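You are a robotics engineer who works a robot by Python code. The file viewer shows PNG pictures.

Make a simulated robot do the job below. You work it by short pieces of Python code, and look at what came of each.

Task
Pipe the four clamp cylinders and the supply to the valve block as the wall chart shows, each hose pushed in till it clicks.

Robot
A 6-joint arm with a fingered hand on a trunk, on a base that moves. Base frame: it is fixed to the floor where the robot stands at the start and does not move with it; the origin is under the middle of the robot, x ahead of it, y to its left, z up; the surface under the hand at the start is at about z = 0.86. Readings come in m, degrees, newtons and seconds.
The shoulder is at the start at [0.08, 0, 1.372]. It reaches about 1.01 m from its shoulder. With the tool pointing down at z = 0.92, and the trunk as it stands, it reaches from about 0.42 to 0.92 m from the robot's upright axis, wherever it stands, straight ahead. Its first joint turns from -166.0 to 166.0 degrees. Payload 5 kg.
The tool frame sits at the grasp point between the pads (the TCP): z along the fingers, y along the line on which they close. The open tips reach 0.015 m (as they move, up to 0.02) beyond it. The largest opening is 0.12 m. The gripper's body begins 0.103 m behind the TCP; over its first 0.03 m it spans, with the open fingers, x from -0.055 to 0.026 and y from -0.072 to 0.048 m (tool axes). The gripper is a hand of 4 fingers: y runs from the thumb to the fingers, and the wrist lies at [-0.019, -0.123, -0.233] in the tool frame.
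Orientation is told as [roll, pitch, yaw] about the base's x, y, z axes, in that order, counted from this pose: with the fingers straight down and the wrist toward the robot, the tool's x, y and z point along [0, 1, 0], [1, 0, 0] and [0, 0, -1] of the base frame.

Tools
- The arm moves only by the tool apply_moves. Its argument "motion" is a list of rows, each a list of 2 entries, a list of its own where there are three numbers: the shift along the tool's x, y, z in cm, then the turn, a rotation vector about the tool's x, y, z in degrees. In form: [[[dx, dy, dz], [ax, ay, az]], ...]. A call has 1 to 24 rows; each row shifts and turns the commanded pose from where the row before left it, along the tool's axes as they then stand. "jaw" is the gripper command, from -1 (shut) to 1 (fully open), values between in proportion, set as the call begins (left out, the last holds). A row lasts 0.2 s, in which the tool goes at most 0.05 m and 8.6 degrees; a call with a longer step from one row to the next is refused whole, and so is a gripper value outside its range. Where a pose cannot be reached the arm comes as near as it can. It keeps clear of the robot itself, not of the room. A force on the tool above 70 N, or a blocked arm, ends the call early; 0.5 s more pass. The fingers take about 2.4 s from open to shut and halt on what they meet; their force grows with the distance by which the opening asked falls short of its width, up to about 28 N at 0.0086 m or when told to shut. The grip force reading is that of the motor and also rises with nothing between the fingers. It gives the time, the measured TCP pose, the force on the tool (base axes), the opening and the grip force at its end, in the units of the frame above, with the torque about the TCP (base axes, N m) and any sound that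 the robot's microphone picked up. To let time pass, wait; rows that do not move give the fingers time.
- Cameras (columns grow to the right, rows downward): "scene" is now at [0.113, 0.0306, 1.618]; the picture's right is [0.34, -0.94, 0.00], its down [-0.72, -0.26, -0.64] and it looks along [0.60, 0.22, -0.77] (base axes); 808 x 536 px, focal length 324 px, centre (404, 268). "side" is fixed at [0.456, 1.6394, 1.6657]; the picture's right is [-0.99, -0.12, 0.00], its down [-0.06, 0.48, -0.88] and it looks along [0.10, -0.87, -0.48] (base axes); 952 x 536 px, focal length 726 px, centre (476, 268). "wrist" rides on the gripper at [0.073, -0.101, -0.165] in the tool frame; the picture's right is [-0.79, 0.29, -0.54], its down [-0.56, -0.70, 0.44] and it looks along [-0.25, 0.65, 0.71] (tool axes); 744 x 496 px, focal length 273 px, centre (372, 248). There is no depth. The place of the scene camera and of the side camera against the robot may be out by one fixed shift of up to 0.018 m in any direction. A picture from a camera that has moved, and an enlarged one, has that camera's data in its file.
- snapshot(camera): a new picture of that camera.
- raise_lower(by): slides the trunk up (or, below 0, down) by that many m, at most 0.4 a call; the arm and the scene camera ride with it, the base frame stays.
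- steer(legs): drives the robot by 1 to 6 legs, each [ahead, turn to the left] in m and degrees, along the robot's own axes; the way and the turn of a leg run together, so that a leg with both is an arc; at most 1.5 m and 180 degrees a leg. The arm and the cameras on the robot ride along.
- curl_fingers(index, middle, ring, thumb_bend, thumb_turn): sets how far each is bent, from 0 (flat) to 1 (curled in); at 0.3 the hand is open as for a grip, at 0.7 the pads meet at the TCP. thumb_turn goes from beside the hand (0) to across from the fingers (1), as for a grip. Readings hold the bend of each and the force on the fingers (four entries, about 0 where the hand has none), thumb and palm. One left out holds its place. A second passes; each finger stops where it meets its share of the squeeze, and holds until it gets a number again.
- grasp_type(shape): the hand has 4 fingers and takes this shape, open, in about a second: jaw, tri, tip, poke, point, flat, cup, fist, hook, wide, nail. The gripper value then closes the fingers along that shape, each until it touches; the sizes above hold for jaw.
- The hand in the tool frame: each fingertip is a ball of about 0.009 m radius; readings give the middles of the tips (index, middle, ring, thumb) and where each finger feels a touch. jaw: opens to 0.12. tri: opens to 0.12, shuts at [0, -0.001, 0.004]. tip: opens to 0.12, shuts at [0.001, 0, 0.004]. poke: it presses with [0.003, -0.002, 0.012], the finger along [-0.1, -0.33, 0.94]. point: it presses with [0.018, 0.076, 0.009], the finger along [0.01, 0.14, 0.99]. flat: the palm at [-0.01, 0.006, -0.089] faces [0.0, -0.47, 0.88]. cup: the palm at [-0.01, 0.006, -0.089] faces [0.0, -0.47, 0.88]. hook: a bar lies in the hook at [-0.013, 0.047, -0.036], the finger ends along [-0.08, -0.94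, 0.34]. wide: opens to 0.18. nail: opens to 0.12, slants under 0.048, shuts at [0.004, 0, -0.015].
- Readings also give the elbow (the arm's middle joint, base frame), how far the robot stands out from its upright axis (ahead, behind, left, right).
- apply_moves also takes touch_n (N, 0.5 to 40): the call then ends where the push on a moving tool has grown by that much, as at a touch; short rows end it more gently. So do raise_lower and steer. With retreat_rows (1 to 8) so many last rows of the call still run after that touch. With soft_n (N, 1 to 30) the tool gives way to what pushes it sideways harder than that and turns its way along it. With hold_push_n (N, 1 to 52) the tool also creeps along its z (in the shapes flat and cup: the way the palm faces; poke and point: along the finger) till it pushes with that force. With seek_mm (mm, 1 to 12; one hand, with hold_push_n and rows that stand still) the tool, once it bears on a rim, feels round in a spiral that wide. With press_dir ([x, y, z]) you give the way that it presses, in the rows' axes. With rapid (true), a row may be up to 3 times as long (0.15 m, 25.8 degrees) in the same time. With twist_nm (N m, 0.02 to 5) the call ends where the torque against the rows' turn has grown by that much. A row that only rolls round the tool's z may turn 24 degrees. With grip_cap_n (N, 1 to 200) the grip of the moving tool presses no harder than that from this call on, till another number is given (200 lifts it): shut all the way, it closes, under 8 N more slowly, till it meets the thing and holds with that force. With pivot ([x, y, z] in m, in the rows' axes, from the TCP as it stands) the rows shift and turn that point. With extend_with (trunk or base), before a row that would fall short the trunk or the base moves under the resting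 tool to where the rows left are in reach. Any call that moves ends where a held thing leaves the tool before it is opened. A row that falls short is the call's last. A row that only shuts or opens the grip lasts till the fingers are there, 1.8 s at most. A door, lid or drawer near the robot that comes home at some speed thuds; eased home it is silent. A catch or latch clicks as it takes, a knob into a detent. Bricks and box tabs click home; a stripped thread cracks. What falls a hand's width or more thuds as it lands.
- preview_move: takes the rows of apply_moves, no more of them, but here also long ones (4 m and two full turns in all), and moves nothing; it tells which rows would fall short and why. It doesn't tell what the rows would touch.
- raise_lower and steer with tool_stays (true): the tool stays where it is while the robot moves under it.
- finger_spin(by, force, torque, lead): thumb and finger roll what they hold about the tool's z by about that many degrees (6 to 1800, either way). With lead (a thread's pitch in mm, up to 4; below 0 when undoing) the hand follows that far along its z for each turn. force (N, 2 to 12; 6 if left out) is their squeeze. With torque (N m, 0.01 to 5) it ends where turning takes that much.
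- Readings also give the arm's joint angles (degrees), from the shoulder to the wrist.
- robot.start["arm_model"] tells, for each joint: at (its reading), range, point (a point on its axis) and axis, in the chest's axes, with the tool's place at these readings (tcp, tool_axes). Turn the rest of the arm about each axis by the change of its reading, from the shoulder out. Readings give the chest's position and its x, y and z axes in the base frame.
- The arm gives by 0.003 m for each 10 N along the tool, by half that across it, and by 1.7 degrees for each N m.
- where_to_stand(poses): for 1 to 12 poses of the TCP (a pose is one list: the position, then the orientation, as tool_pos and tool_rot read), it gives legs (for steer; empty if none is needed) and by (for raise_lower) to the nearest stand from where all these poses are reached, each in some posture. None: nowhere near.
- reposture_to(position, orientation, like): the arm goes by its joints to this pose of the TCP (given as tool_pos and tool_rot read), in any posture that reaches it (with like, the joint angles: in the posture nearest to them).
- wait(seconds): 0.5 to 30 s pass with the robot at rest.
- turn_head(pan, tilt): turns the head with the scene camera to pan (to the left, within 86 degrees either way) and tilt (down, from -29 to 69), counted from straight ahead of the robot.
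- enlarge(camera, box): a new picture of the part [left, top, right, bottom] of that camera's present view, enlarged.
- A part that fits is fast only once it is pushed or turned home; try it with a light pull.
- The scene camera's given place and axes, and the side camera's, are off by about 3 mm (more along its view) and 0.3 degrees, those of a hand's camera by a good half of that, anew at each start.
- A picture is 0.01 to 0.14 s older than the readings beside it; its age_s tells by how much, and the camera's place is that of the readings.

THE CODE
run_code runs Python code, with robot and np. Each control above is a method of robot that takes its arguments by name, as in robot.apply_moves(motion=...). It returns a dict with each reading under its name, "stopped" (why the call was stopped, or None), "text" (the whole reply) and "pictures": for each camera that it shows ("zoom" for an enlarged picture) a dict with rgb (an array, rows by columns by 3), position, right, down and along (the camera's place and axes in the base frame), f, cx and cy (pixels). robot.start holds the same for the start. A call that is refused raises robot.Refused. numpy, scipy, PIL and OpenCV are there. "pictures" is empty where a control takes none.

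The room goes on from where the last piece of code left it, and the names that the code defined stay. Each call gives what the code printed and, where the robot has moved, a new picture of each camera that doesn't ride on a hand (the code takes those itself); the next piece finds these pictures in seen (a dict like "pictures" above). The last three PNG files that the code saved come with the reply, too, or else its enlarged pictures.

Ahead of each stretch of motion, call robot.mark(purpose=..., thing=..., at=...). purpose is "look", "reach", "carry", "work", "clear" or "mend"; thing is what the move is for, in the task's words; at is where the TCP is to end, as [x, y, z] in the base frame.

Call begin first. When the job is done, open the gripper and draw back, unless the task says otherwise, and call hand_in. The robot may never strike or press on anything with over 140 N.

Request:
begin()

```text
The code runs in /workdir/runs/start0.
time_s: 0.0
tool_pos: [0.4426, 0.563, 1.1238]
tool_rot: [0.0, 0.0, 0.0]
ft_force: [0.2, -0.3, -0.5]
wrist_torque: [0.0, 0.01, -0.07]
opening: 0.1192
gripper_force: 0.1
shape: jaw
bend: [0.3, 0.3, 0.3, 0.3, 0.97]
finger forces: [0.1, 0.0, 0.0, 0.0, 0.1, 0.1]
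fingertips: [[0.0077, 0.0673, 0.0042], [-0.0144, 0.0685, 0.0048], [-0.0358, 0.0691, 0.0], [-0.0003, -0.0695, 0.002]]
joint angles: [-66.2, 49.1, 0.0, 88.0, -37.4, -114.8, 43.3]
elbow: [0.2121, 0.3072, 1.1362]
trunk travel left (down, up): [-0.651, 0.189]
robot x, y, heading: [-0.0013, 0.0026, 0.1]
stands out: [0.534, 0.296, 0.653, 0.338]
chest position: [-0.0, 0.0016, 1.3722]
chest axes: [[1.0, 0.0, -0.0001], [0.0, 1.0, -0.0002], [0.0001, 0.0002, 1.0]]
head pan, tilt: [20.1, 50.3]
at 0 s; pictures: scene, side
```

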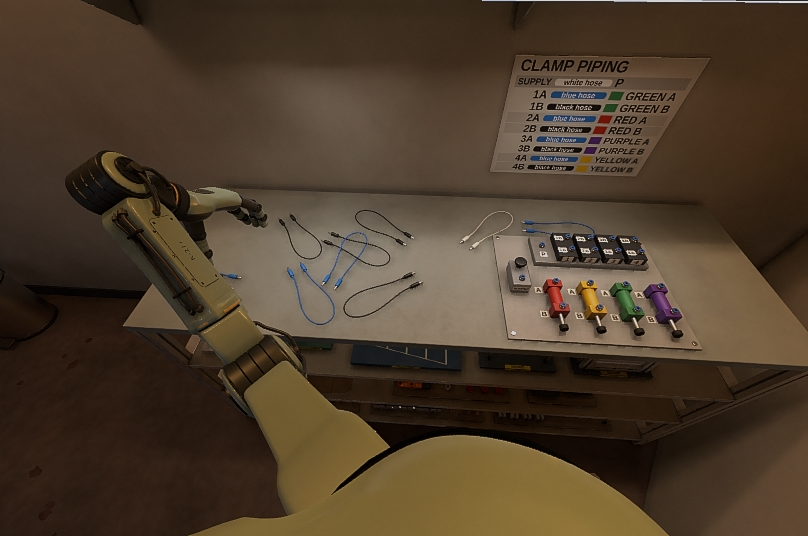

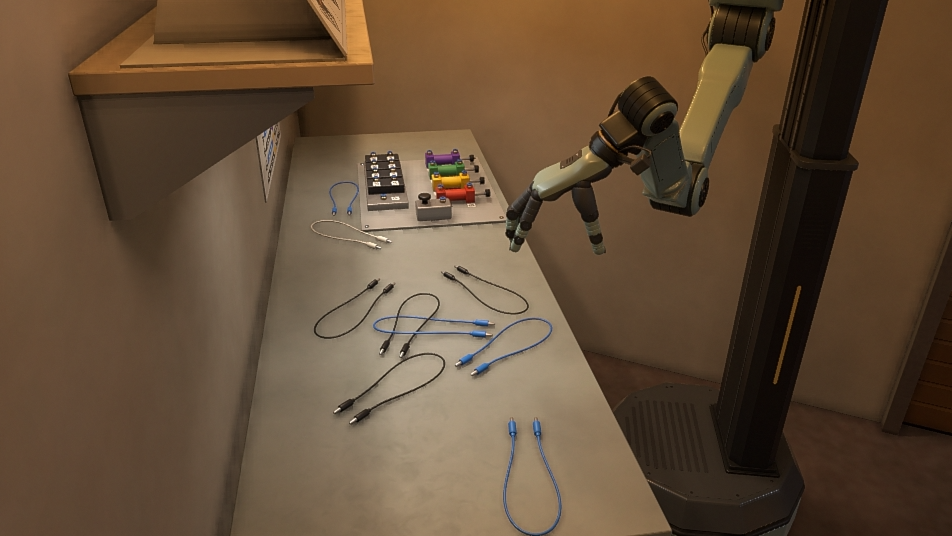

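```python
from PIL import Image
import json
print({k:v for k,v in robot.start.items() if k not in('pictures','text')})
def save(p,n):
    Image.fromarray(np.asarray(p['rgb']).astype(np.uint8)).save(n)
def zoom(cam,box,n):
    r=robot.enlarge(camera=cam,box=box)
    p=r['pictures']['zoom']; save(p,n); return p
z1=zoom('scene',[480,45,720,185],'a.png')
z2=zoom('scene',[490,215,710,360],'b.png')
z3=zoom('side',[320,135,520,245],'c.png')
print({k:v for k,v in z2.items() if k!='rgb'}, z2['rgb'].shape)
```

```text
{'stopped': None, 'time_s': 0.0, 'tool_pos': [0.4426, 0.563, 1.1238], 'tool_rot': [0.0, 0.0, 0.0], 'ft_force': [0.2, -0.3, -0.5], 'wrist_torque': [0.0, 0.01, -0.07], 'opening': 0.1192, 'gripper_force': 0.1, 'shape': 'jaw', 'bend': [0.3, 0.3, 0.3, 0.3, 0.97], 'finger forces': [0.1, 0.0, 0.0, 0.0, 0.1, 0.1], 'fingertips': [[0.0077, 0.0673, 0.0042], [-0.0144, 0.0685, 0.0048], [-0.0358, 0.0691, 0.0], [-0.0003, -0.0695, 0.002]], 'joint angles': [-66.2, 49.1, 0.0, 88.0, -37.4, -114.8, 43.3], 'elbow': [0.2121, 0.3072, 1.1362], 'trunk travel left (down, up)': [-0.651, 0.189], 'robot x, y, heading': [-0.0013, 0.0026, 0.1], 'stands out': [0.534, 0.296, 0.653, 0.338], 'chest position': [-0.0, 0.0016, 1.3722], 'chest axes': [[1.0, 0.0, -0.0001], [0.0, 1.0, -0.0002], [0.0001, 0.0002, 1.0]], 'head pan, tilt': [20.1, 50.3], 'arm_model': {'at': [-66.21, 49.1, 0.0, 88.03, -37.35, -114.85, 43.33], 'range': [[-164.0, 164.0], [-66.0, 124.0], [0.0, 0.0], [2.0, 147.0], [-164.0, 164.0], [-115.0, 115.0], [-172.0, 172.0]], 'point': [[0.0799, -0.0003, 0.1051], [0.0799, -0.0003, 0.0001], [0.1171, 0.0842, -0.0799], [0.2143, 0.3045, -0.2371], [0.2556, 0.3982, -0.1837], [0.319, 0.542, -0.0143], [0.3611, 0.5421, -0.0702]], 'axis': [[0.0001, 0.0002, -1.0], [0.9151, -0.4033, 0.0], [0.0, 0.0, 0.0],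 [0.9151, -0.4033, 0.0], [0.2743, 0.6224, 0.7331], [0.548, -0.7276, 0.4126], [0.6018, 0.0003, -0.7987]], 'slides': [False, False, False, False, False, False, False], 'tcp': [0.4419, 0.5616, -0.2473], 'tool_axes': [[0.0, 1.0, 0.0004], [1.0, 0.0, -0.0001], [-0.0001, 0.0004, -1.0]]}}
{'position': array([0.113 , 0.0306, 1.618 ]), 'right': array([ 3.430e-01, -9.393e-01,  2.000e-04]), 'down': array([-0.7229, -0.2641, -0.6385]), 'along': array([ 0.5998,  0.2189, -0.7696]), 'f': 1191.8, 'cx': -315.9, 'cy': 196.4, 'age_s': 0.045} (536, 808, 3)
at 0 s; pictures: a.png, b.png, c.png
```

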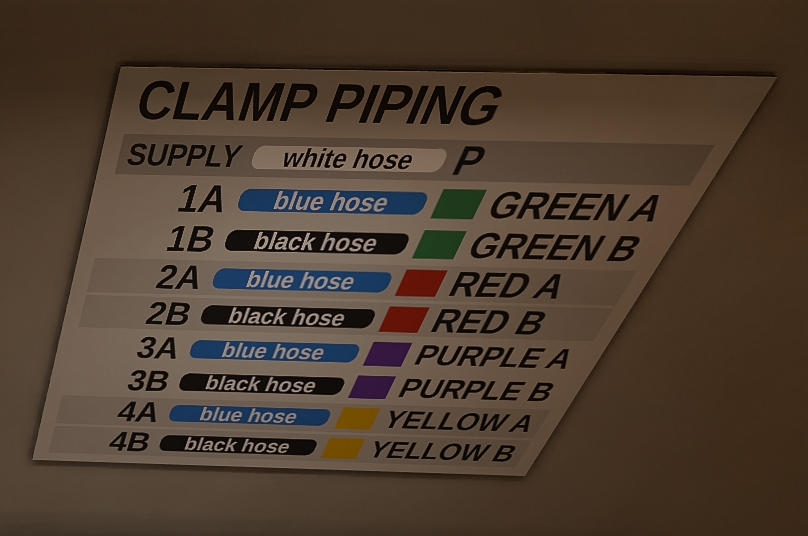

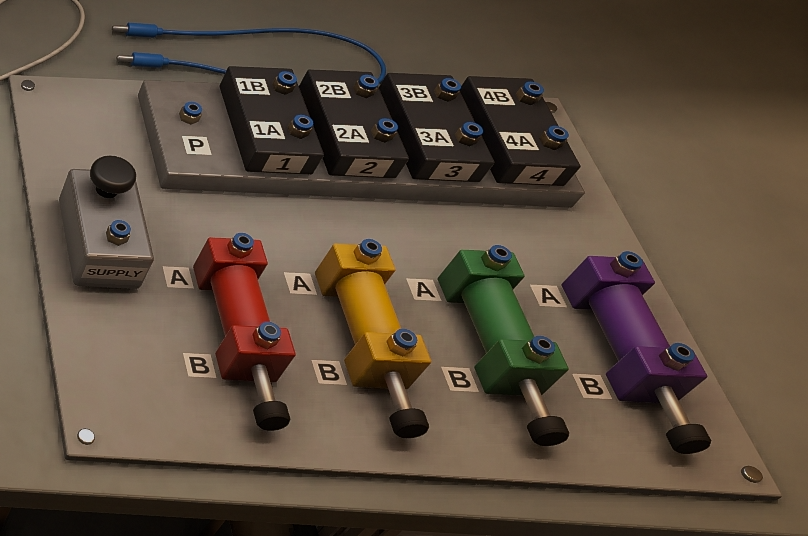

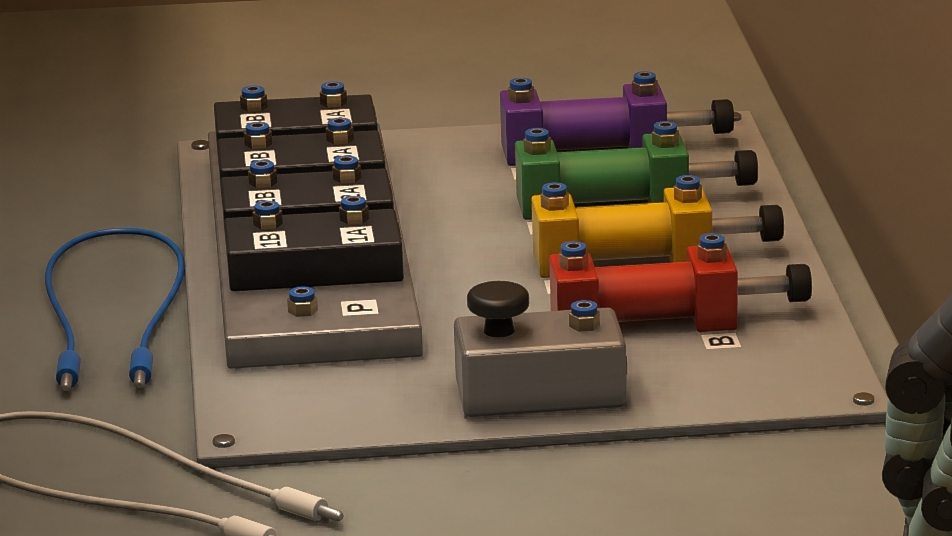

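```python
z4=zoom('scene',[265,195,445,330],'a.png')
z5=zoom('side',[300,250,580,435],'b.png')
z6=zoom('side',[470,405,590,485],'c.png')
```

```text
at 0 s; pictures: a.png, b.png, c.png
```

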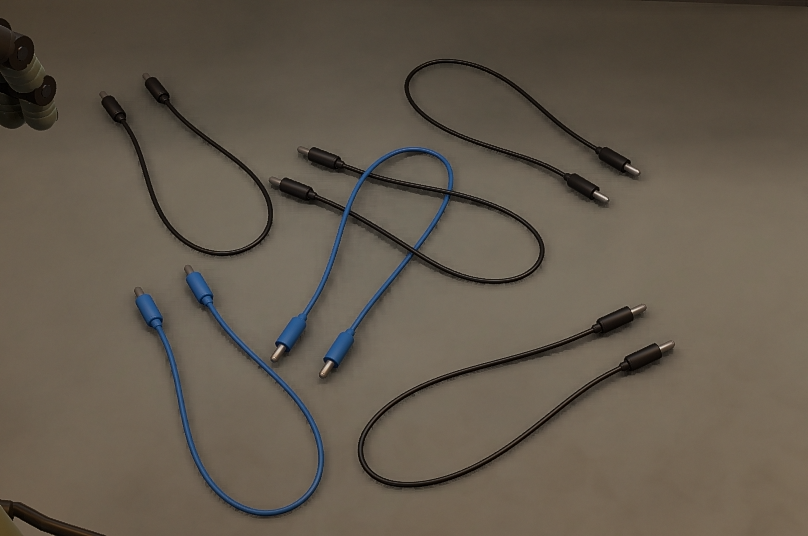

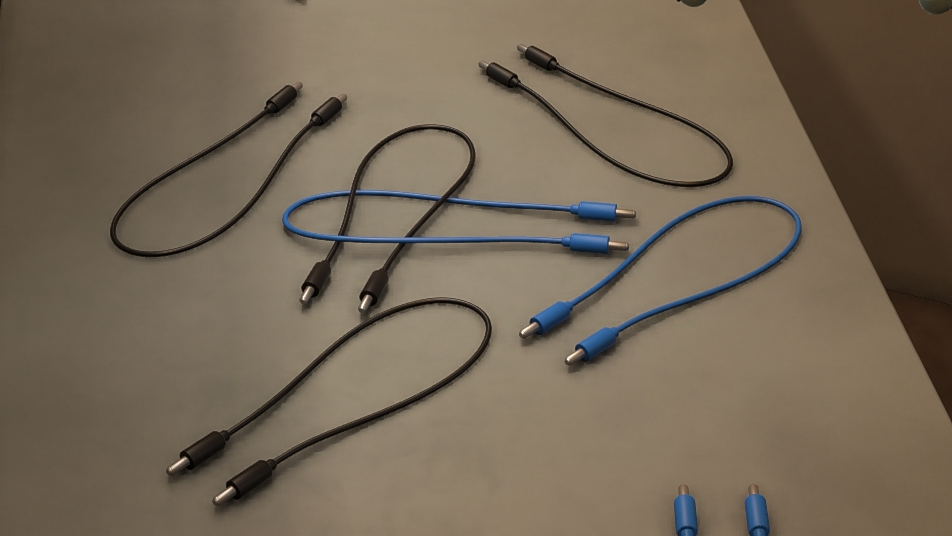

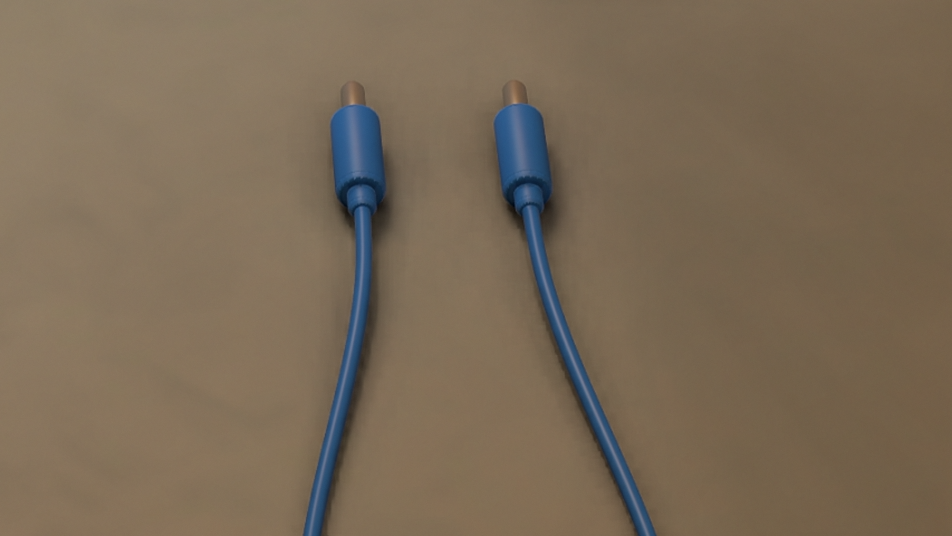

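```python
r=robot.snapshot(camera='wrist'); w0=r['pictures']['wrist']; save(w0,'a.png')
print({k:v for k,v in w0.items() if k!='rgb'})
z7=zoom('scene',[520,225,655,275],'b.png')
z8=zoom('scene',[500,250,690,345],'c.png')
print(robot.start['pictures'].keys())
```

```text
{'position': array([0.3405, 0.6338, 1.29  ]), 'right': array([ 0.288 , -0.79  ,  0.5412]), 'down': array([-0.7006, -0.5592, -0.4432]), 'along': array([ 0.6528, -0.2515, -0.7146]), 'f': 273.3, 'cx': 372.0, 'cy': 248.0, 'age_s': 0.04}
dict_keys(['scene', 'wrist', 'side'])
at 0 s; pictures: a.png, b.png, c.png
```

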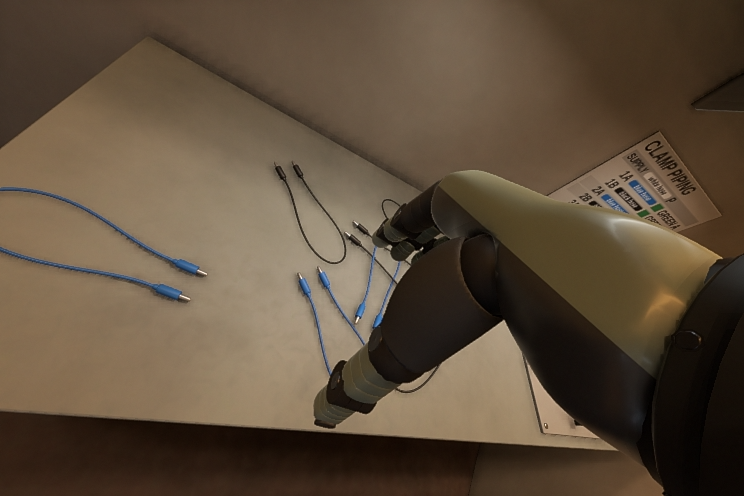

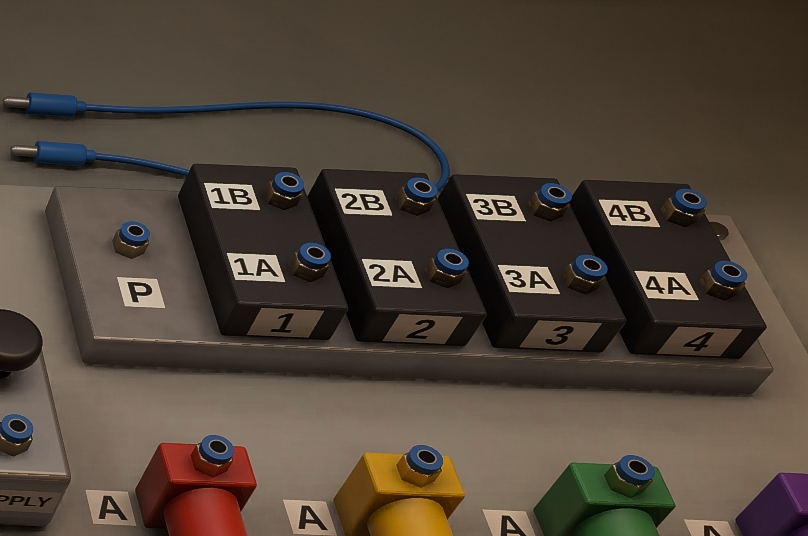

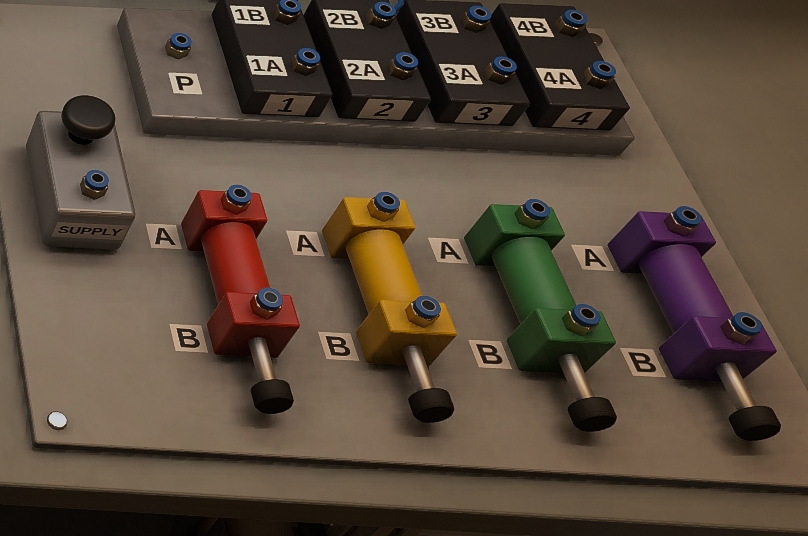

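```python
def ray(p,uv):
    d=np.array(p['along'])+np.array(p['right'])*(uv[0]-p['cx'])/p['f']+np.array(p['down'])*(uv[1]-p['cy'])/p['f']
    return np.array(p['position'],float),d/np.linalg.norm(d)
def proj(p,X):
    d=np.array(X)-np.array(p['position']); z=d@np.array(p['along'])
    return np.stack([p['cx']+p['f']*(d@np.array(p['right']))/z,p['cy']+p['f']*(d@np.array(p['down']))/z],-1)
def tri(*obs):
    A=np.zeros((3,3));b=np.zeros(3);rs=[]
    for p,uv in obs:
        o,d=ray(p,uv);M=np.eye(3)-np.outer(d,d);A+=M;b+=M@o;rs.append((o,M))
    X=np.linalg.solve(A,b)
    return X,[round(float(np.linalg.norm(M@(X-o)))*1000,1) for o,M in rs]
def onz(p,uv,z):
    o,d=ray(p,uv);return o+d*(z-o[2])/d[2]
np.set_printoptions(precision=4,suppress=True,linewidth=160)
ports={'P':((192,107),(302,292)),'1B':((287,76),(266,206)),'1A':((303,121),(354,201)),'2B':((368,80),(262,164)),'2A':((387,124),(346,160)),
'3B':((451,84),(258,126)),'3A':((472,127),(339,122)),'4B':((534,87),(254,90)),'4A':((558,131),(333,86)),'S':((119,228),(584,305)),
'RA':((242,240),(573,247)),'RB':((268,330),(711,238)),'YA':((370,246),(554,188)),'YB':((405,337),(687,180)),'GA':((500,252),(537,133)),'GB':((543,344),(665,126)),'PA':((630,258),(520,82)),'PB':((681,351),(644,76))}
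P0={}
for k,(a,b) in ports.items():
    X,e=tri((z2,a),(z3,b));P0[k]=X;print(k,X,e)
# hose tips
for k,a,b in [('k1',(103,93),(215,502)),('k1b',(145,75),(169,472)),('k2',(299,150),(304,302)),('k2b',(271,181),(364,309)),('b1',(275,359),(635,214)),('b1b',(323,376),(628,247)),('b2',(137,289),(568,362)),('b2b',(187,266),(522,334)),('k3',(638,174),(300,85)),('k3b',(607,202),(345,96)),('k4',(645,308),(480,65)),('k4b',(673,345),(518,47))]:
    print(k,*tri((z4,a),(z5,b)))
```

```text
P [ 0.9164 -0.1316  0.8935] [0.0, 0.0]
1B [ 0.9517 -0.1969  0.9186] [0.6, 0.6]
1A [ 0.9026 -0.2112  0.9183] [0.5, 0.5]
2B [ 0.9691 -0.26    0.9195] [0.3, 0.3]
2A [ 0.9214 -0.2743  0.919 ] [0.6, 0.6]
3B [ 0.9875 -0.3243  0.9193] [0.7, 0.7]
3A [ 0.94   -0.3377  0.9194] [1.1, 1.1]
4B [ 1.0059 -0.3879  0.9195] [1.2, 1.2]
4A [ 0.9583 -0.4016  0.9194] [1.4, 1.4]
S [ 0.7466 -0.0869  0.9127] [0.5, 0.5]
RA [ 0.7675 -0.1749  0.9106] [0.3, 0.3]
RB [ 0.6907 -0.1973  0.9105] [0.0, 0.0]
YA [ 0.7937 -0.2647  0.9107] [0.7, 0.7]
YB [ 0.717  -0.2878  0.9103] [0.7, 0.7]
GA [ 0.8196 -0.3547  0.9112] [1.2, 1.2]
GB [ 0.743  -0.3779  0.9105] [1.2, 1.2]
PA [ 0.846  -0.4442  0.9115] [1.3, 1.3]
PB [ 0.7691 -0.4672  0.9107] [1.4, 1.4]
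k1 [0.7723 0.7357 0.8549] [2.1, 2.1]
k1b [0.8057 0.7139 0.8553] [2.4, 2.4]
k2 [0.7669 0.5381 0.8556] [1.8, 1.8]
k2b [0.726  0.5418 0.8561] [1.8, 1.8]
b1 [0.5565 0.4381 0.8745] [3.9, 3.9]
b1b [0.5691 0.4172 0.8368] [3.2, 3.2]
b2 [0.5874 0.5812 0.8557] [1.2, 1.2]
b2b [0.6202 0.5568 0.8568] [1.1, 1.1]
k3 [0.8363 0.2591 0.8571] [1.3, 1.3]
k3b [0.7976 0.2724 0.8572] [1.7, 1.7]
k4 [0.7036 0.2081 0.8556] [0.9, 0.9]
k4b [0.6774 0.177  0.8563] [1.4, 1.4]
at 0 s; pictures: none, as the robot has not moved
```

```python
S0=robot.start['pictures']['scene']; D0=robot.start['pictures']['side']
d=(P0['4B']-P0['1B'])+(P0['4A']-P0['1A'])+(P0['PA']-P0['RA'])+(P0['PB']-P0['RB']); d[2]=0; U=d/np.linalg.norm(d); V=np.array([-U[1],U[0],0]); print(U,V,np.degrees(np.arctan2(V[1],V[0])))
def uv(X): X=np.array(X);return np.array([X@U,X@V,X[2]])
for k in P0: print(k,uv(P0[k]))
zt=0.849
for n,px in [('front-left',(123,325)),('front mid',(480,346)),('front right',(800,367)),('back right',(700,203)),('back mid',(400,194)),('back left',(230,188)),('right edge',(800,326)),('plate FL',(508,340)),('plate FR',(702,349)),('plate BL',(493,236))]:
    print(n,onz(S0,px,zt),uv(onz(S0,px,zt)))
for n,px in [('far back',(295,138)),('far front',(470,130)),('near front',(670,530)),('near back',(233,530))]:
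    print(n,onz(D0,px,zt),uv(onz(D0,px,zt)))
z9=zoom('scene',[450,200,610,260],'a.png')
z10=zoom('side',[300,170,420,260],'b.png')
z11=zoom('side',[440,400,640,536],'c.png')
```

```text
[ 0.2785 -0.9604  0.    ] [0.9604 0.2785 0.    ] 16.169368901917064
P [0.3816 0.8434 0.8935]
1B [0.4541 0.8592 0.9186]
1A [0.4542 0.8081 0.9183]
2B [0.5196 0.8584 0.9195]
2A [0.52   0.8085 0.919 ]
3B [0.5865 0.8581 0.9193]
3A [0.5861 0.8088 0.9194]
4B [0.6527 0.8581 0.9195]
4A [0.6526 0.8086 0.9194]
S [0.2914 0.6928 0.9127]
RA [0.3817 0.6884 0.9106]
RB [0.3818 0.6084 0.9105]
YA [0.4752 0.6886 0.9107]
YB [0.476  0.6085 0.9103]
GA [0.5689 0.6884 0.9112]
GB [0.5699 0.6084 0.9105]
PA [0.6622 0.6889 0.9115]
PB [0.6629 0.6086 0.9107]
front-left [0.2663 0.8903 0.849 ] [-0.7809  0.5037  0.849 ]
front mid [ 0.5349 -0.0232  0.849 ] [0.1712 0.5073 0.849 ]
front right [ 0.7493 -0.7733  0.849 ] [0.9514 0.5043 0.849 ]
back right [ 1.3806 -0.6707  0.849 ] [1.0286 1.1392 0.849 ]
back mid [1.0501 0.3889 0.849 ] [-0.081   1.1169  0.849 ]
back left [0.8591 1.0199 0.849 ] [-0.7403  1.1092  0.849 ]
right edge [ 0.887  -0.8177  0.849 ] [1.0323 0.6242 0.849 ]
plate FL [ 0.5766 -0.0882  0.849 ] [0.2453 0.5292 0.849 ]
plate FR [ 0.721  -0.5569  0.849 ] [0.7357 0.5374 0.849 ]
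plate BL [0.9458 0.0168 0.849 ] [0.2472 0.913  0.849 ]
far back [ 1.361  -0.6888  0.849 ] [1.0406 1.1153 0.849 ]
far front [ 0.7704 -0.8468  0.849 ] [1.0278 0.5041 0.849 ]
near front [0.2685 0.8938 0.849 ] [-0.7837  0.5068  0.849 ]
near back [0.8802 0.9659 0.849 ] [-0.6826  1.1143  0.849 ]
at 0 s; pictures: a.png, b.png, c.png
```

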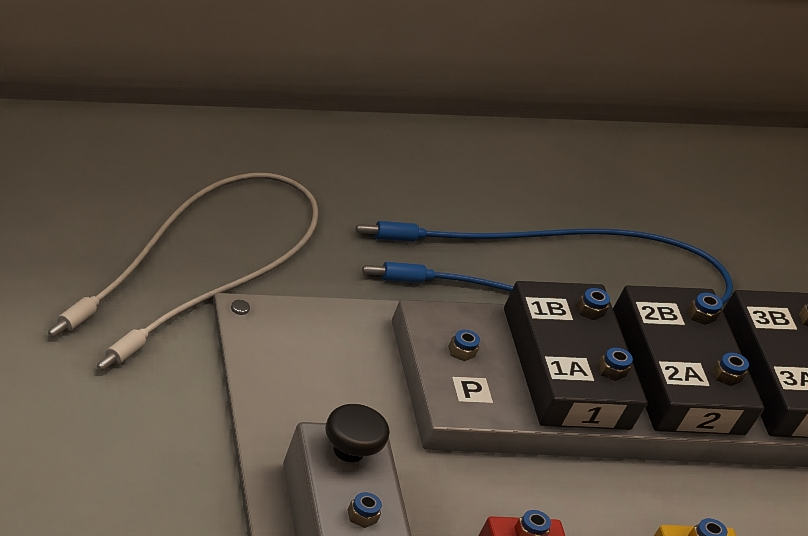

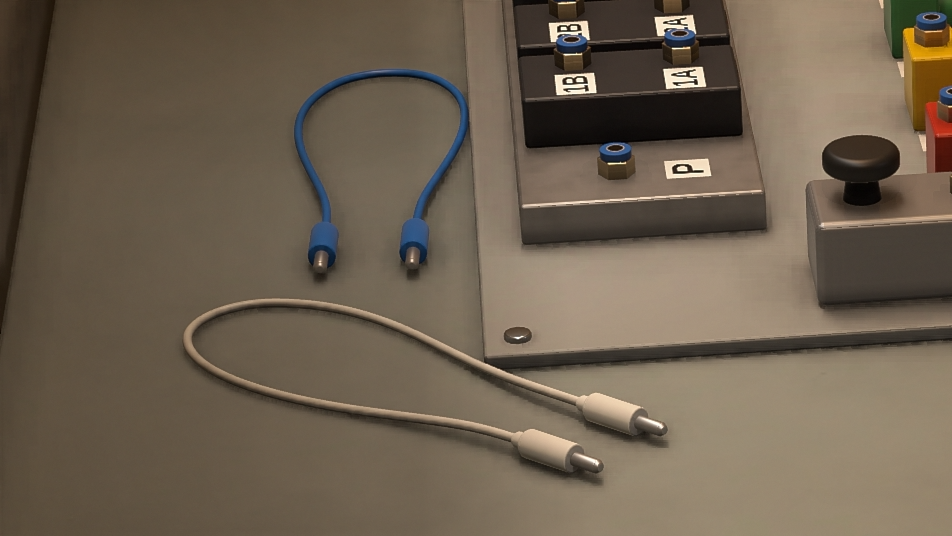

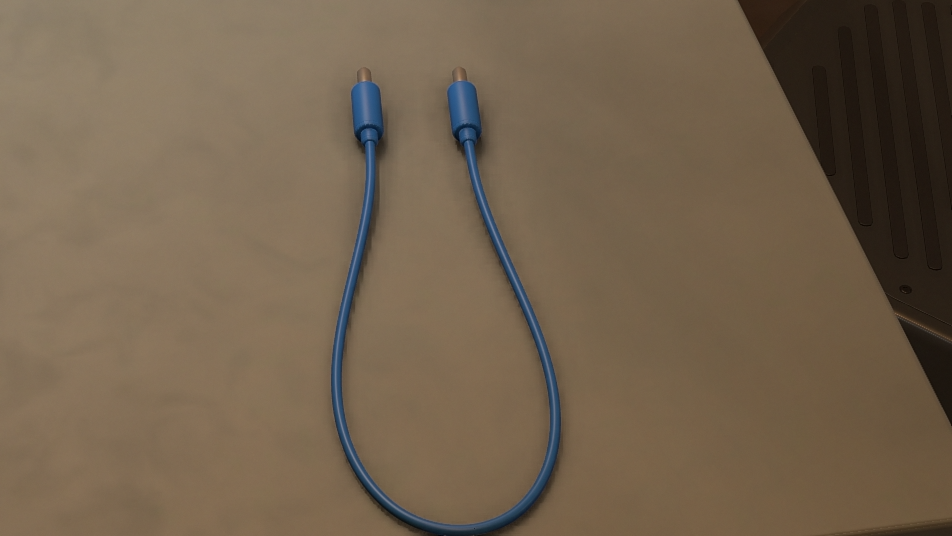

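```python
from scipy.interpolate import splprep,splev
def hl(p,pts,z=0.853):
    X=np.array([onz(p,q,z) for q in pts]); t,_=splprep(X[:,:2].T,s=0); Q=np.array(splev(np.linspace(0,1,400),t)).T
    return np.linalg.norm(np.diff(Q,axis=0),axis=1).sum()
H={'k1':(z5,[(226,435),(290,385),(350,330),(400,304),(450,299),(485,315),(486,345),(450,378),(390,411),(330,433),(274,462)]),
'k2':(z5,[(328,262),(345,225),(357,180),(380,143),(425,127),(465,135),(470,165),(445,200),(412,235),(385,270)]),
'k3':(z5,[(267,109),(220,143),(160,178),(120,212),(116,240),(150,254),(200,241),(250,204),(285,155),(311,123)]),
'k4':(z5,[(519,85),(555,113),(595,150),(645,176),(695,184),(727,170),(722,145),(680,118),(620,97),(556,66)]),
'b1':(z5,[(572,209),(500,205),(440,198),(375,192),(310,198),(286,216),(305,234),(380,240),(480,240),(563,242)]),
'b2':(z5,[(571,304),(615,274),(660,232),(710,204),(760,199),(795,215),(793,245),(750,277),(680,303),(617,330)]),
'b4':(z11,[(370,141),(368,210),(348,300),(336,390),(355,470),(410,520),(470,530),(530,500),(556,430),(540,340),(495,240),(469,141)]),
'b3':(z10,[(326,222),(315,185),(299,135),(315,95),(385,72),(445,83),(465,115),(450,158),(428,195),(418,220)]),
'w':(z10,[(513,437),(440,418),(350,409),(260,391),(200,365),(188,335),(225,308),(290,302),(370,319),(450,351),(520,381),(580,402)])}
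for k,(p,pts) in H.items(): print(k,round(hl(p,pts),3))
# plug: tip, sleeve front, sleeve back
PL={'k1a':(z5,(214,503),(271,464)),'k1b':(z5,(168,473),(223,437)),'k2a':(z5,(303,304),(324,264)),'k2b':(z5,(363,311),(381,272)),'k3a':(z5,(301,84),(270,107)),'k3b':(z5,(346,95),(315,120)),
'k4a':(z5,(479,64),(516,83)),'k4b':(z5,(517,46),(553,64)),'b1a':(z5,(636,214),(579,209)),'b1b':(z5,(629,247),(570,242)),'b2a':(z5,(567,363),(613,333)),'b2b':(z5,(521,335),(567,307)),
'b4a':(z11,(364,70),(369,128)),'b4b':(z11,(459,69),(467,128)),'b3a':(z10,(320,268),(325,230)),'b3b':(z10,(412,264),(415,226)),'wa':(z10,(602,467),(523,441)),'wb':(z10,(666,430),(590,405))}
for k,(p,a,b) in PL.items():
    A=uv(onz(p,a,0.856));B=uv(onz(p,b,0.856));dd=A-B
    print(k,'tip',A[:2],'len',round(np.linalg.norm(dd),4),'dir(uv deg)',round(np.degrees(np.arctan2(dd[1],dd[0]))))
# wrist vs scene shift
for n,a,b in [('k1a',(275,163),(z4,(103,93))),('b2a',(298,273),(z4,(137,289))),('b2b',(318,267),(z4,(187,266)))]:
    print(n,onz(w0,a,0.867),onz(w0,a,0.856),onz(*b,0.856))
print(onz(w0,(207,274),.867),onz(w0,(207,274),.856),onz(z11,(364,70),.856))
```

```text
k1 0.434
k2 0.421
k3 0.445
k4 0.446
b1 0.428
b2 0.424
b4 0.447
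b3 0.408
w 0.427
k1a tip [-0.4913  0.9487] len 0.0445 dir(uv deg) 131
k1b tip [-0.4604  0.975 ] len 0.0427 dir(uv deg) 131
k2a tip [-0.3038  0.8885] len 0.0469 dir(uv deg) 160
k2b tip [-0.3181  0.8502] len 0.0451 dir(uv deg) 160
k3a tip [-0.0106  0.8754] len 0.0404 dir(uv deg) -38
k3b tip [-0.0335  0.842 ] len 0.0426 dir(uv deg) -37
k4a tip [-0.0016  0.735 ] len 0.0427 dir(uv deg) 35
k4b tip [0.0229 0.7012] len 0.0417 dir(uv deg) 35
b1a tip [-0.2341  0.6529] len 0.0405 dir(uv deg) -109
b1b tip [-0.2736  0.6653] len 0.0408 dir(uv deg) -108
b2a tip [-0.3947  0.7277] len 0.0431 dir(uv deg) 128
b2b tip [-0.3609  0.7522] len 0.0424 dir(uv deg) 127
b4a tip [-0.5213  0.6796] len 0.0364 dir(uv deg) -9
b4b tip [-0.5273  0.6394] len 0.037 dir(uv deg) -8
b3a tip [0.3561 0.9789] len 0.0418 dir(uv deg) 177
b3b tip [0.3536 0.9381] len 0.042 dir(uv deg) 177
wa tip [0.1398 0.8642] len 0.0424 dir(uv deg) -133
wb tip [0.1691 0.8363] len 0.0415 dir(uv deg) -134
k1a [0.7633 0.7454 0.867 ] [0.7743 0.7483 0.856 ] [0.7686 0.734  0.856 ]
b2a [0.5801 0.5922 0.867 ] [0.5863 0.5911 0.856 ] [0.5859 0.5809 0.856 ]
b2b [0.6121 0.5672 0.867 ] [0.6191 0.5654 0.856 ] [0.6193 0.5572 0.856 ]
[0.5015 0.701  0.867 ] [0.5056 0.7028 0.856 ] [0.5075 0.6899 0.856 ]
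at 0 s; pictures: none, as the robot has not moved
```

```python
robot.mark(purpose='reach',thing='hose',at=[0.4426,0.563,1.1238])
r=robot.grasp_type(shape='tip'); print(r['text'])
za=zoom('side',[480,120,660,270],'a.png')
r2=robot.snapshot(camera='wrist'); save(r2['pictures']['wrist'],'b.png')
```

```text
time_s: 0.9
tool_pos: [0.4425, 0.5629, 1.1239]
tool_rot: [0.0, 0.0, 0.0]
ft_force: [-0.2, -0.5, 0.4]
wrist_torque: [-0.02, 0.01, -0.01]
opening: 0.1159
gripper_force: 0.1
shape: tip
bend: [0.32, 0.9, 0.94, 0.3, 0.97]
finger forces: [0.0, 0.0, 0.0, 0.1, 0.0, 0.0]
fingertips: [[-0.0007, 0.0639, 0.0048], [-0.0119, -0.0039, -0.0501], [-0.0332, -0.0085, -0.0627], [0.0, -0.0702, 0.0018]]
joint angles: [-66.2, 49.1, 0.0, 88.0, -37.4, -114.9, 43.3]
elbow: [0.2121, 0.3072, 1.1362]
trunk travel left (down, up): [-0.651, 0.189]
robot x, y, heading: [-0.0013, 0.0026, 0.1]
stands out: [0.518, 0.296, 0.653, 0.338]
chest position: [-0.0001, 0.0016, 1.3722]
chest axes: [[1.0, 0.0, 0.0], [0.0, 1.0, -0.0002], [0.0, 0.0002, 1.0]]
head pan, tilt: [20.1, 50.3]
at 1 s; pictures: scene, side, a.png, b.png
```

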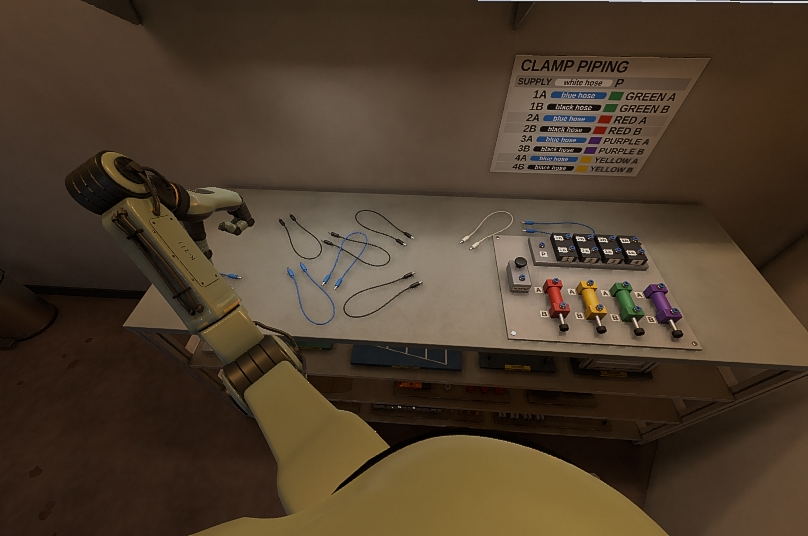

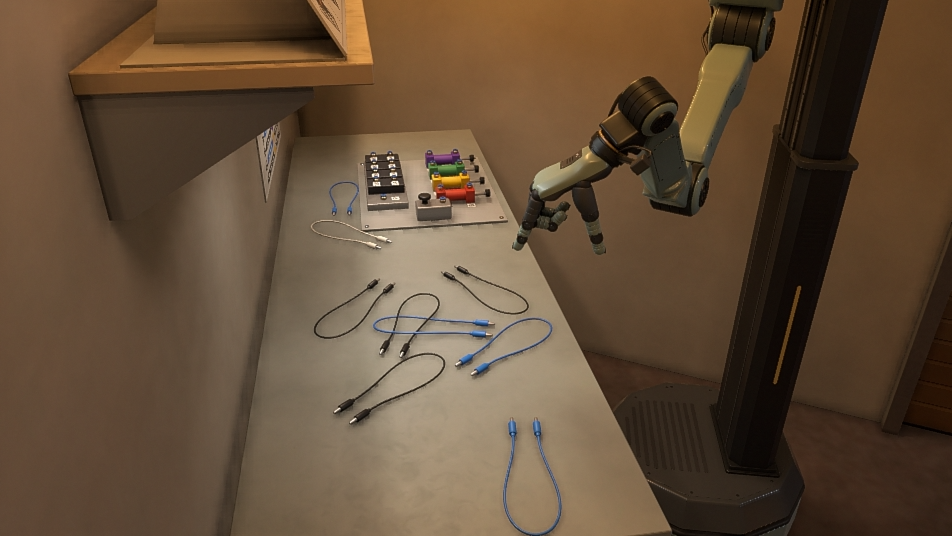

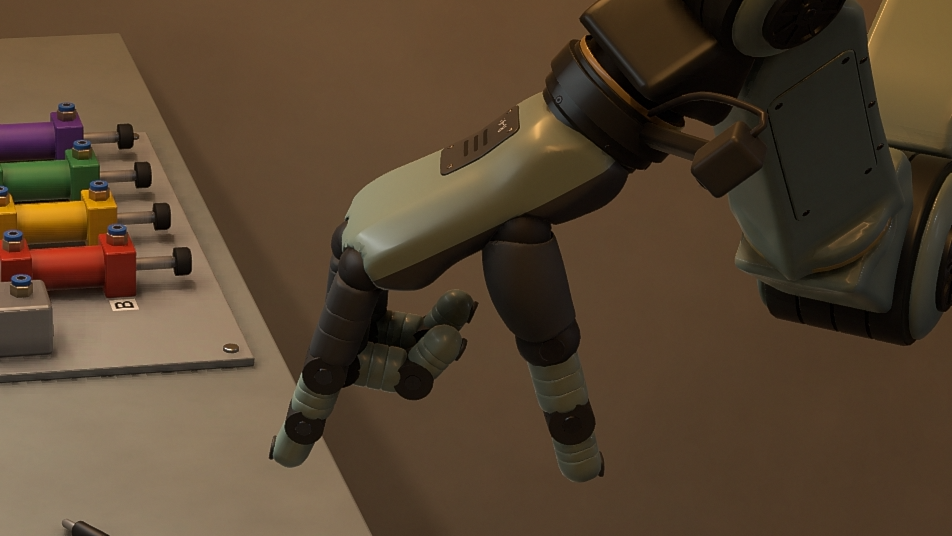

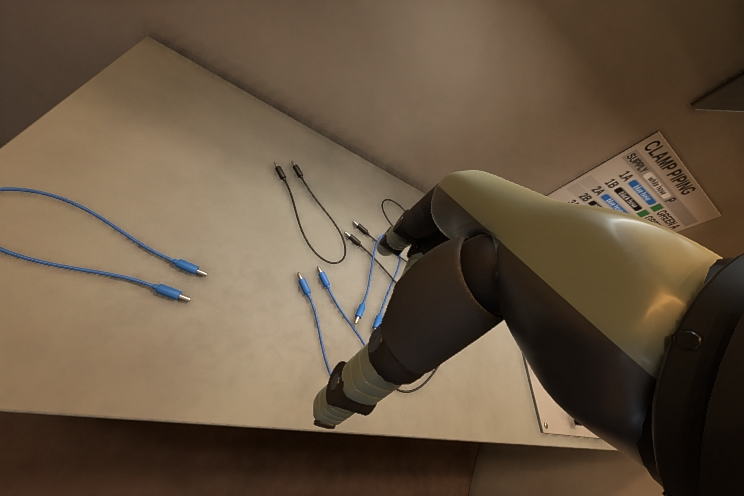

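```python
from scipy.spatial.transform import Rotation as Rot
from scipy.optimize import least_squares
AM=robot.start['arm_model']; JI=[0,1,3,4,5,6]
q0=np.array(AM['at'])[JI]; JP=np.array(AM['point'])[JI]; JA=np.array(AM['axis'])[JI]; JA/=np.linalg.norm(JA,axis=1)[:,None]; JR=np.array(AM['range'])[JI]
T0=np.array(AM['tcp']); R00=np.array([[0,1,0],[1,0,0],[0,0,-1.]]).T
def rv(a,ang):
    K=np.array([[0,-a[2],a[1]],[a[2],0,-a[0]],[-a[1],a[0],0]]);return np.eye(3)+np.sin(ang)*K+(1-np.cos(ang))*K@K
def fk(q):
    R=np.eye(3);t=np.zeros(3);pts=[]
    for i in range(6):
        pts.append(R@JP[i]+t)
        Ri=rv(JA[i],np.radians(q[i]-q0[i])); t=R@(JP[i]-Ri@JP[i])+t; R=R@Ri
    return R@T0+t,R@R00,pts
def rpy2R(r): return Rot.from_euler('xyz',r,degrees=True).as_matrix()@R00
def R2rpy(R): return Rot.from_matrix(R@R00.T).as_euler('xyz',degrees=True)
UP=np.array([0,0,1.])
def W(u,v,z): return U*u+V*v+UP*z
def hd(a): a=np.radians(a); return U*np.cos(a)+V*np.sin(a)
def Rplug(p,y,al,case='A'):
    # tool axes so that plug direction p = (+-sin al,0,cos al) in the tool, with closing axis y
    p=p/np.linalg.norm(p); y=y-p*(y@p); y/=np.linalg.norm(y); s=np.radians(al)*(1 if case=='A' else -1)
    n=np.cross(y,p); z=p*np.cos(s)-n*np.sin(s); x=np.cross(y,z); return np.stack([x,y,z],1)
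def Rpick(a,al=47,case='A'):
    d=hd(a); return Rplug(d,np.cross(d,UP)*(1 if case=='A' else -1),al,case)
def Rins(g,al=47,case='A'):
    return Rplug(-UP,np.cross(UP,hd(g))*(1 if case=='A' else -1),al,case)
WT=R00.T@(JP[4]-T0); L1=np.linalg.norm(JP[2]-JP[1]); L2=np.linalg.norm(JP[4]-JP[2]); print(WT,L1,L2)
def chestT(ub,vb,h,zc):
    f=hd(h); return W(ub,vb,zc),np.stack([f,np.cross(UP,f),UP],1)
def ik(X,R,ch,qi):
    c,C=ch; Xc=C.T@(X-c); Rc=C.T@R
    def f(q):
        t,Rq,_=fk(q); return np.r_[(t-Xc)*3,Rot.from_matrix(Rq@Rc.T).as_rotvec()]
    s=least_squares(f,np.clip(qi,JR[:,0]+.01,JR[:,1]-.01),bounds=(JR[:,0],JR[:,1]),x_scale=50,max_nfev=60)
    return s.x,np.linalg.norm(s.fun),c+C@fk(s.x)[2][2]
def iks(X,R,ch):
    c,C=ch; w=C.T@(X+R@WT-c)-JP[1]; j1=-np.degrees(np.arctan2(w[1],w[0])); out=[]
    for a,b in [(0,-60),(0,60),(90,-70),(-90,-70),(90,70),(-90,70)]:
        for e in (-100,0,100):
            q,er,el=ik(X,R,ch,[j1,45,50,a,b,e])
            if er<2e-3 and not any(np.abs(q-o[0]).max()<3 for o in out): out.append((q,el))
            if er<2e-3: break
    return out
print(Rpick(180),Rins(0))
for n,px,z in [('leg foot R',(640,442),0),('leg top R',(768,372),0.82)]: print(n,uv(onz(S0,px,z)))
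za=zoom('side',[590,370,830,536],'a.png'); zb=zoom('scene',[560,320,808,480],'b.png'); zc=zoom('scene',[100,300,340,460],'c.png')
```

```text
[-0.0196 -0.1229 -0.233 ] 0.40893794150213064 0.3420645845450827
[[-0.2037  0.9604 -0.1899]
 [ 0.7024  0.2785  0.655 ]
 [ 0.682   0.     -0.7314]] [[-0.1899  0.9604  0.2037]
 [ 0.655   0.2785 -0.7024]
 [-0.7314  0.     -0.682 ]]
leg foot R [1.0359 0.5167 0.    ]
leg top R [0.8973 0.4997 0.82  ]
at 1 s; pictures: a.png, b.png, c.png
```

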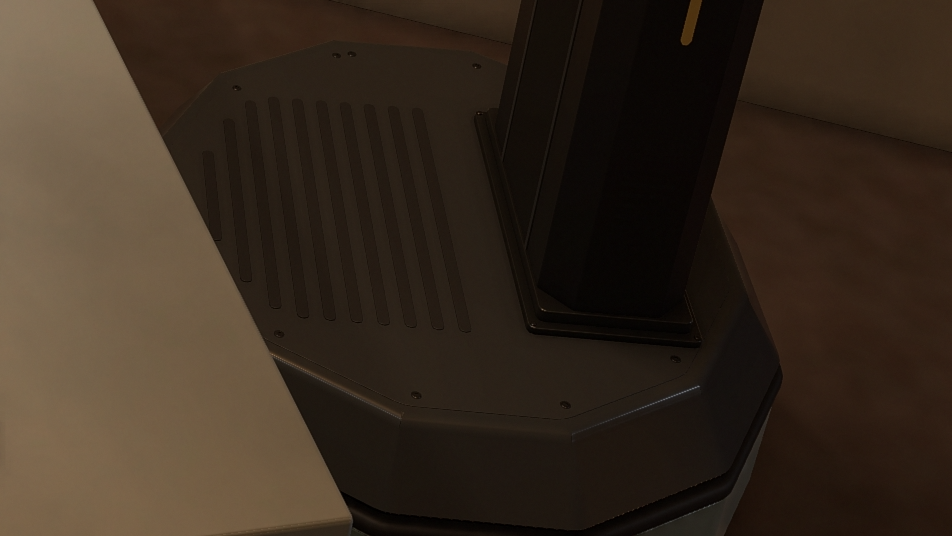

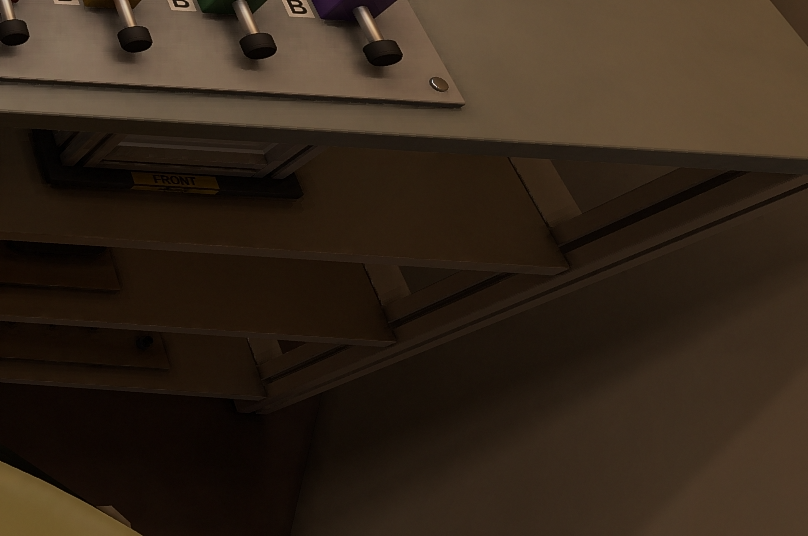

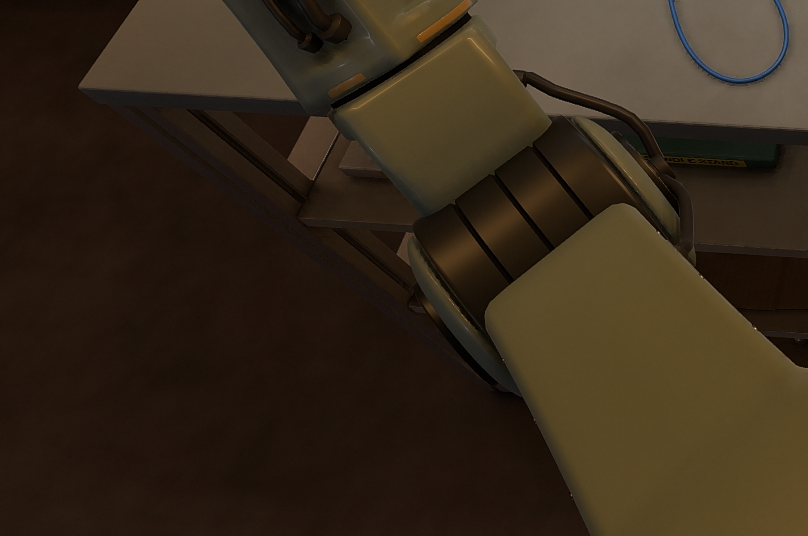

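```python
for z in (0.25,0.3,0.35):
    print(z,[onz(za,p,z)[:2].round(3).tolist() for p in [(337,41),(220,75),(165,133),(275,355),(402,417),(572,437),(700,388)]])
print([onz(za,p,0.2)[:2].round(3).tolist() for p in [(360,520),(590,532),(730,485),(780,375)]])
def show(n,X,R,ch):
    s=iks(X,R,ch); w=X+R@WT; sh=ch[0]+ch[1]@JP[1]
    print(n,'wrist',uv(w).round(2),'dist %.3f'%np.linalg.norm(w-sh),[(q.round().astype(int).tolist(),uv(el).round(2).tolist()) for q,el in s])
import time;t=time.time()
ch=chestT(0.3,0.15,0,1.36)
for k,g in [('4B',0),('4A',0),('3B',-30),('YA',45),('YA',0),('PA',80),('PB',60),('1A',-30),('RB',45),('P',0)]:
    show(k+str(g),P0[k]+UP*0.015,Rins(g),ch)
print(time.time()-t)
```

```text
0.25 [[0.073, -0.244], [0.19, -0.178], [0.246, -0.086], [0.17, 0.185], [0.076, 0.241], [-0.054, 0.246], [-0.166, 0.181]]
0.3 [[0.087, -0.177], [0.199, -0.113], [0.254, -0.025], [0.18, 0.236], [0.089, 0.29], [-0.036, 0.295], [-0.144, 0.233]]
0.35 [[0.1, -0.111], [0.209, -0.049], [0.261, 0.036], [0.19, 0.287], [0.103, 0.34], [-0.018, 0.345], [-0.122, 0.284]]
[[0.11, 0.303], [-0.067, 0.294], [-0.187, 0.234], [-0.259, 0.107]]
4B0 wrist [0.5  0.74 1.11] dist 0.648 [([-79, 34, 73, -32, -59, -23], [0.43, 0.41, 1.04])]
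4A0 wrist [0.5  0.69 1.11] dist 0.604 [([-78, 27, 85, -30, -63, -27], [0.43, 0.36, 1.01])]
3B-30 wrist [0.39 0.83 1.11] dist 0.726 [([-89, 51, 42, -55, -77, 18], [0.38, 0.49, 1.13]), ([-89, 51, 42, 125, 77, -162], [0.38, 0.49, 1.13])]
YA45 wrist [0.45 0.49 1.1 ] dist 0.435 [([-78, 0, 122, 12, -66, -72], [0.39, 0.19, 0.95])]
YA0 wrist [0.32 0.57 1.1 ] dist 0.495 [([-98, 10, 110, -43, -80, -16], [0.36, 0.25, 0.97]), ([-98, 10, 110, 137, 80, 164], [0.36, 0.25, 0.97])]
PA80 wrist [0.76 0.51 1.1 ] dist 0.584 [([-44, 23, 90, 57, -96, -127], [0.52, 0.29, 1.0]), ([-44, 23, 90, -123, 96, 53], [0.52, 0.29, 1.0])]
PB60 wrist [0.69 0.41 1.1 ] dist 0.483 [([-40, 8, 112, 50, -89, -113], [0.45, 0.21, 0.96]), ([-40, 8, 112, -130, 89, 67], [0.45, 0.21, 0.96])]
1A-30 wrist [0.26 0.78 1.11] dist 0.691 [([-101, 42, 58, -57, -92, 18], [0.32, 0.45, 1.08]), ([-101, 42, 58, 123, 92, -162], [0.32, 0.45, 1.08])]
RB45 wrist [0.36 0.41 1.1 ] dist 0.370 [([-95, -12, 134, -4, -65, -57], [0.38, 0.1, 0.95])]
P0 wrist [0.22 0.72 1.08] dist 0.654 [([-105, 33, 71, -49, -73, 0], [0.31, 0.39, 1.04])]
2.217154026031494
at 1 s; pictures: none, as the robot has not moved
```

```python
def onplane(p,q,n,c):
    o,d=ray(p,q); return o+d*(c-o@n)/(d@n)
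for n,p,q in [('shelf back corner',D0,(72,75)),('bracket foot',D0,(112,220)),('bracket foot scene L',S0,(137,25)),('bracket foot scene R',S0,(520,28)),('chart BL',S0,(490,172))]:
    print(n,uv(onplane(p,q,V,1.13)))
c=uv(onplane(D0,(72,75),V,1.13)); print('front corner',uv(onplane(D0,(372,65),U,c[0])))
print(tri((S0,(490,172)),(D0,(266,202)))[0]@V)
for ub,zc in [(0.35,1.2),(0.42,1.22),(0.45,1.25)]:
    ch=chestT(ub,0.15,0,zc)
    show('b3a',W(0.375,0.981,0.865),Rpick(177),ch)
    show('YA',P0['YA']+UP*0.015,Rins(0),ch)
```

```text
shelf back corner [-0.784  1.13   1.513]
bracket foot [-0.7809  1.13    1.3767]
bracket foot scene L [-0.7893  1.13    1.3625]
bracket foot scene R [0.2285 1.13   1.373 ]
chart BL [0.2383 1.13   0.9513]
front corner [-0.784   0.8785  1.5117]
1.1306707954188395
b3a wrist [0.54 0.85 1.02] dist 0.730 [([-81, 58, 39, 43, -62, 1], [0.49, 0.51, 1.02])]
YA wrist [0.32 0.57 1.1 ] dist 0.442 [([-105, 24, 120, -47, -101, -30], [0.38, 0.34, 0.84]), ([-105, 24, 120, 133, 101, 150], [0.38, 0.34, 0.84])]
b3a wrist [0.54 0.85 1.02] dist 0.728 [([-87, 56, 40, 40, -58, 5], [0.52, 0.51, 1.02])]
YA wrist [0.32 0.57 1.1 ] dist 0.470 [([-114, 24, 115, -53, -102, -23], [0.42, 0.34, 0.87]), ([-114, 24, 115, 127, 102, 157], [0.42, 0.34, 0.87])]
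b3a wrist [0.54 0.85 1.02] dist 0.736 [([-89, 56, 35, 41, -52, 3], [0.54, 0.51, 1.05])]
YA wrist [0.32 0.57 1.1 ] dist 0.491 [([-117, 23, 111, -54, -101, -17], [0.44, 0.32, 0.89]), ([-117, 23, 111, 126, 101, 163], [0.44, 0.32, 0.89])]
at 1 s; pictures: none, as the robot has not moved
```

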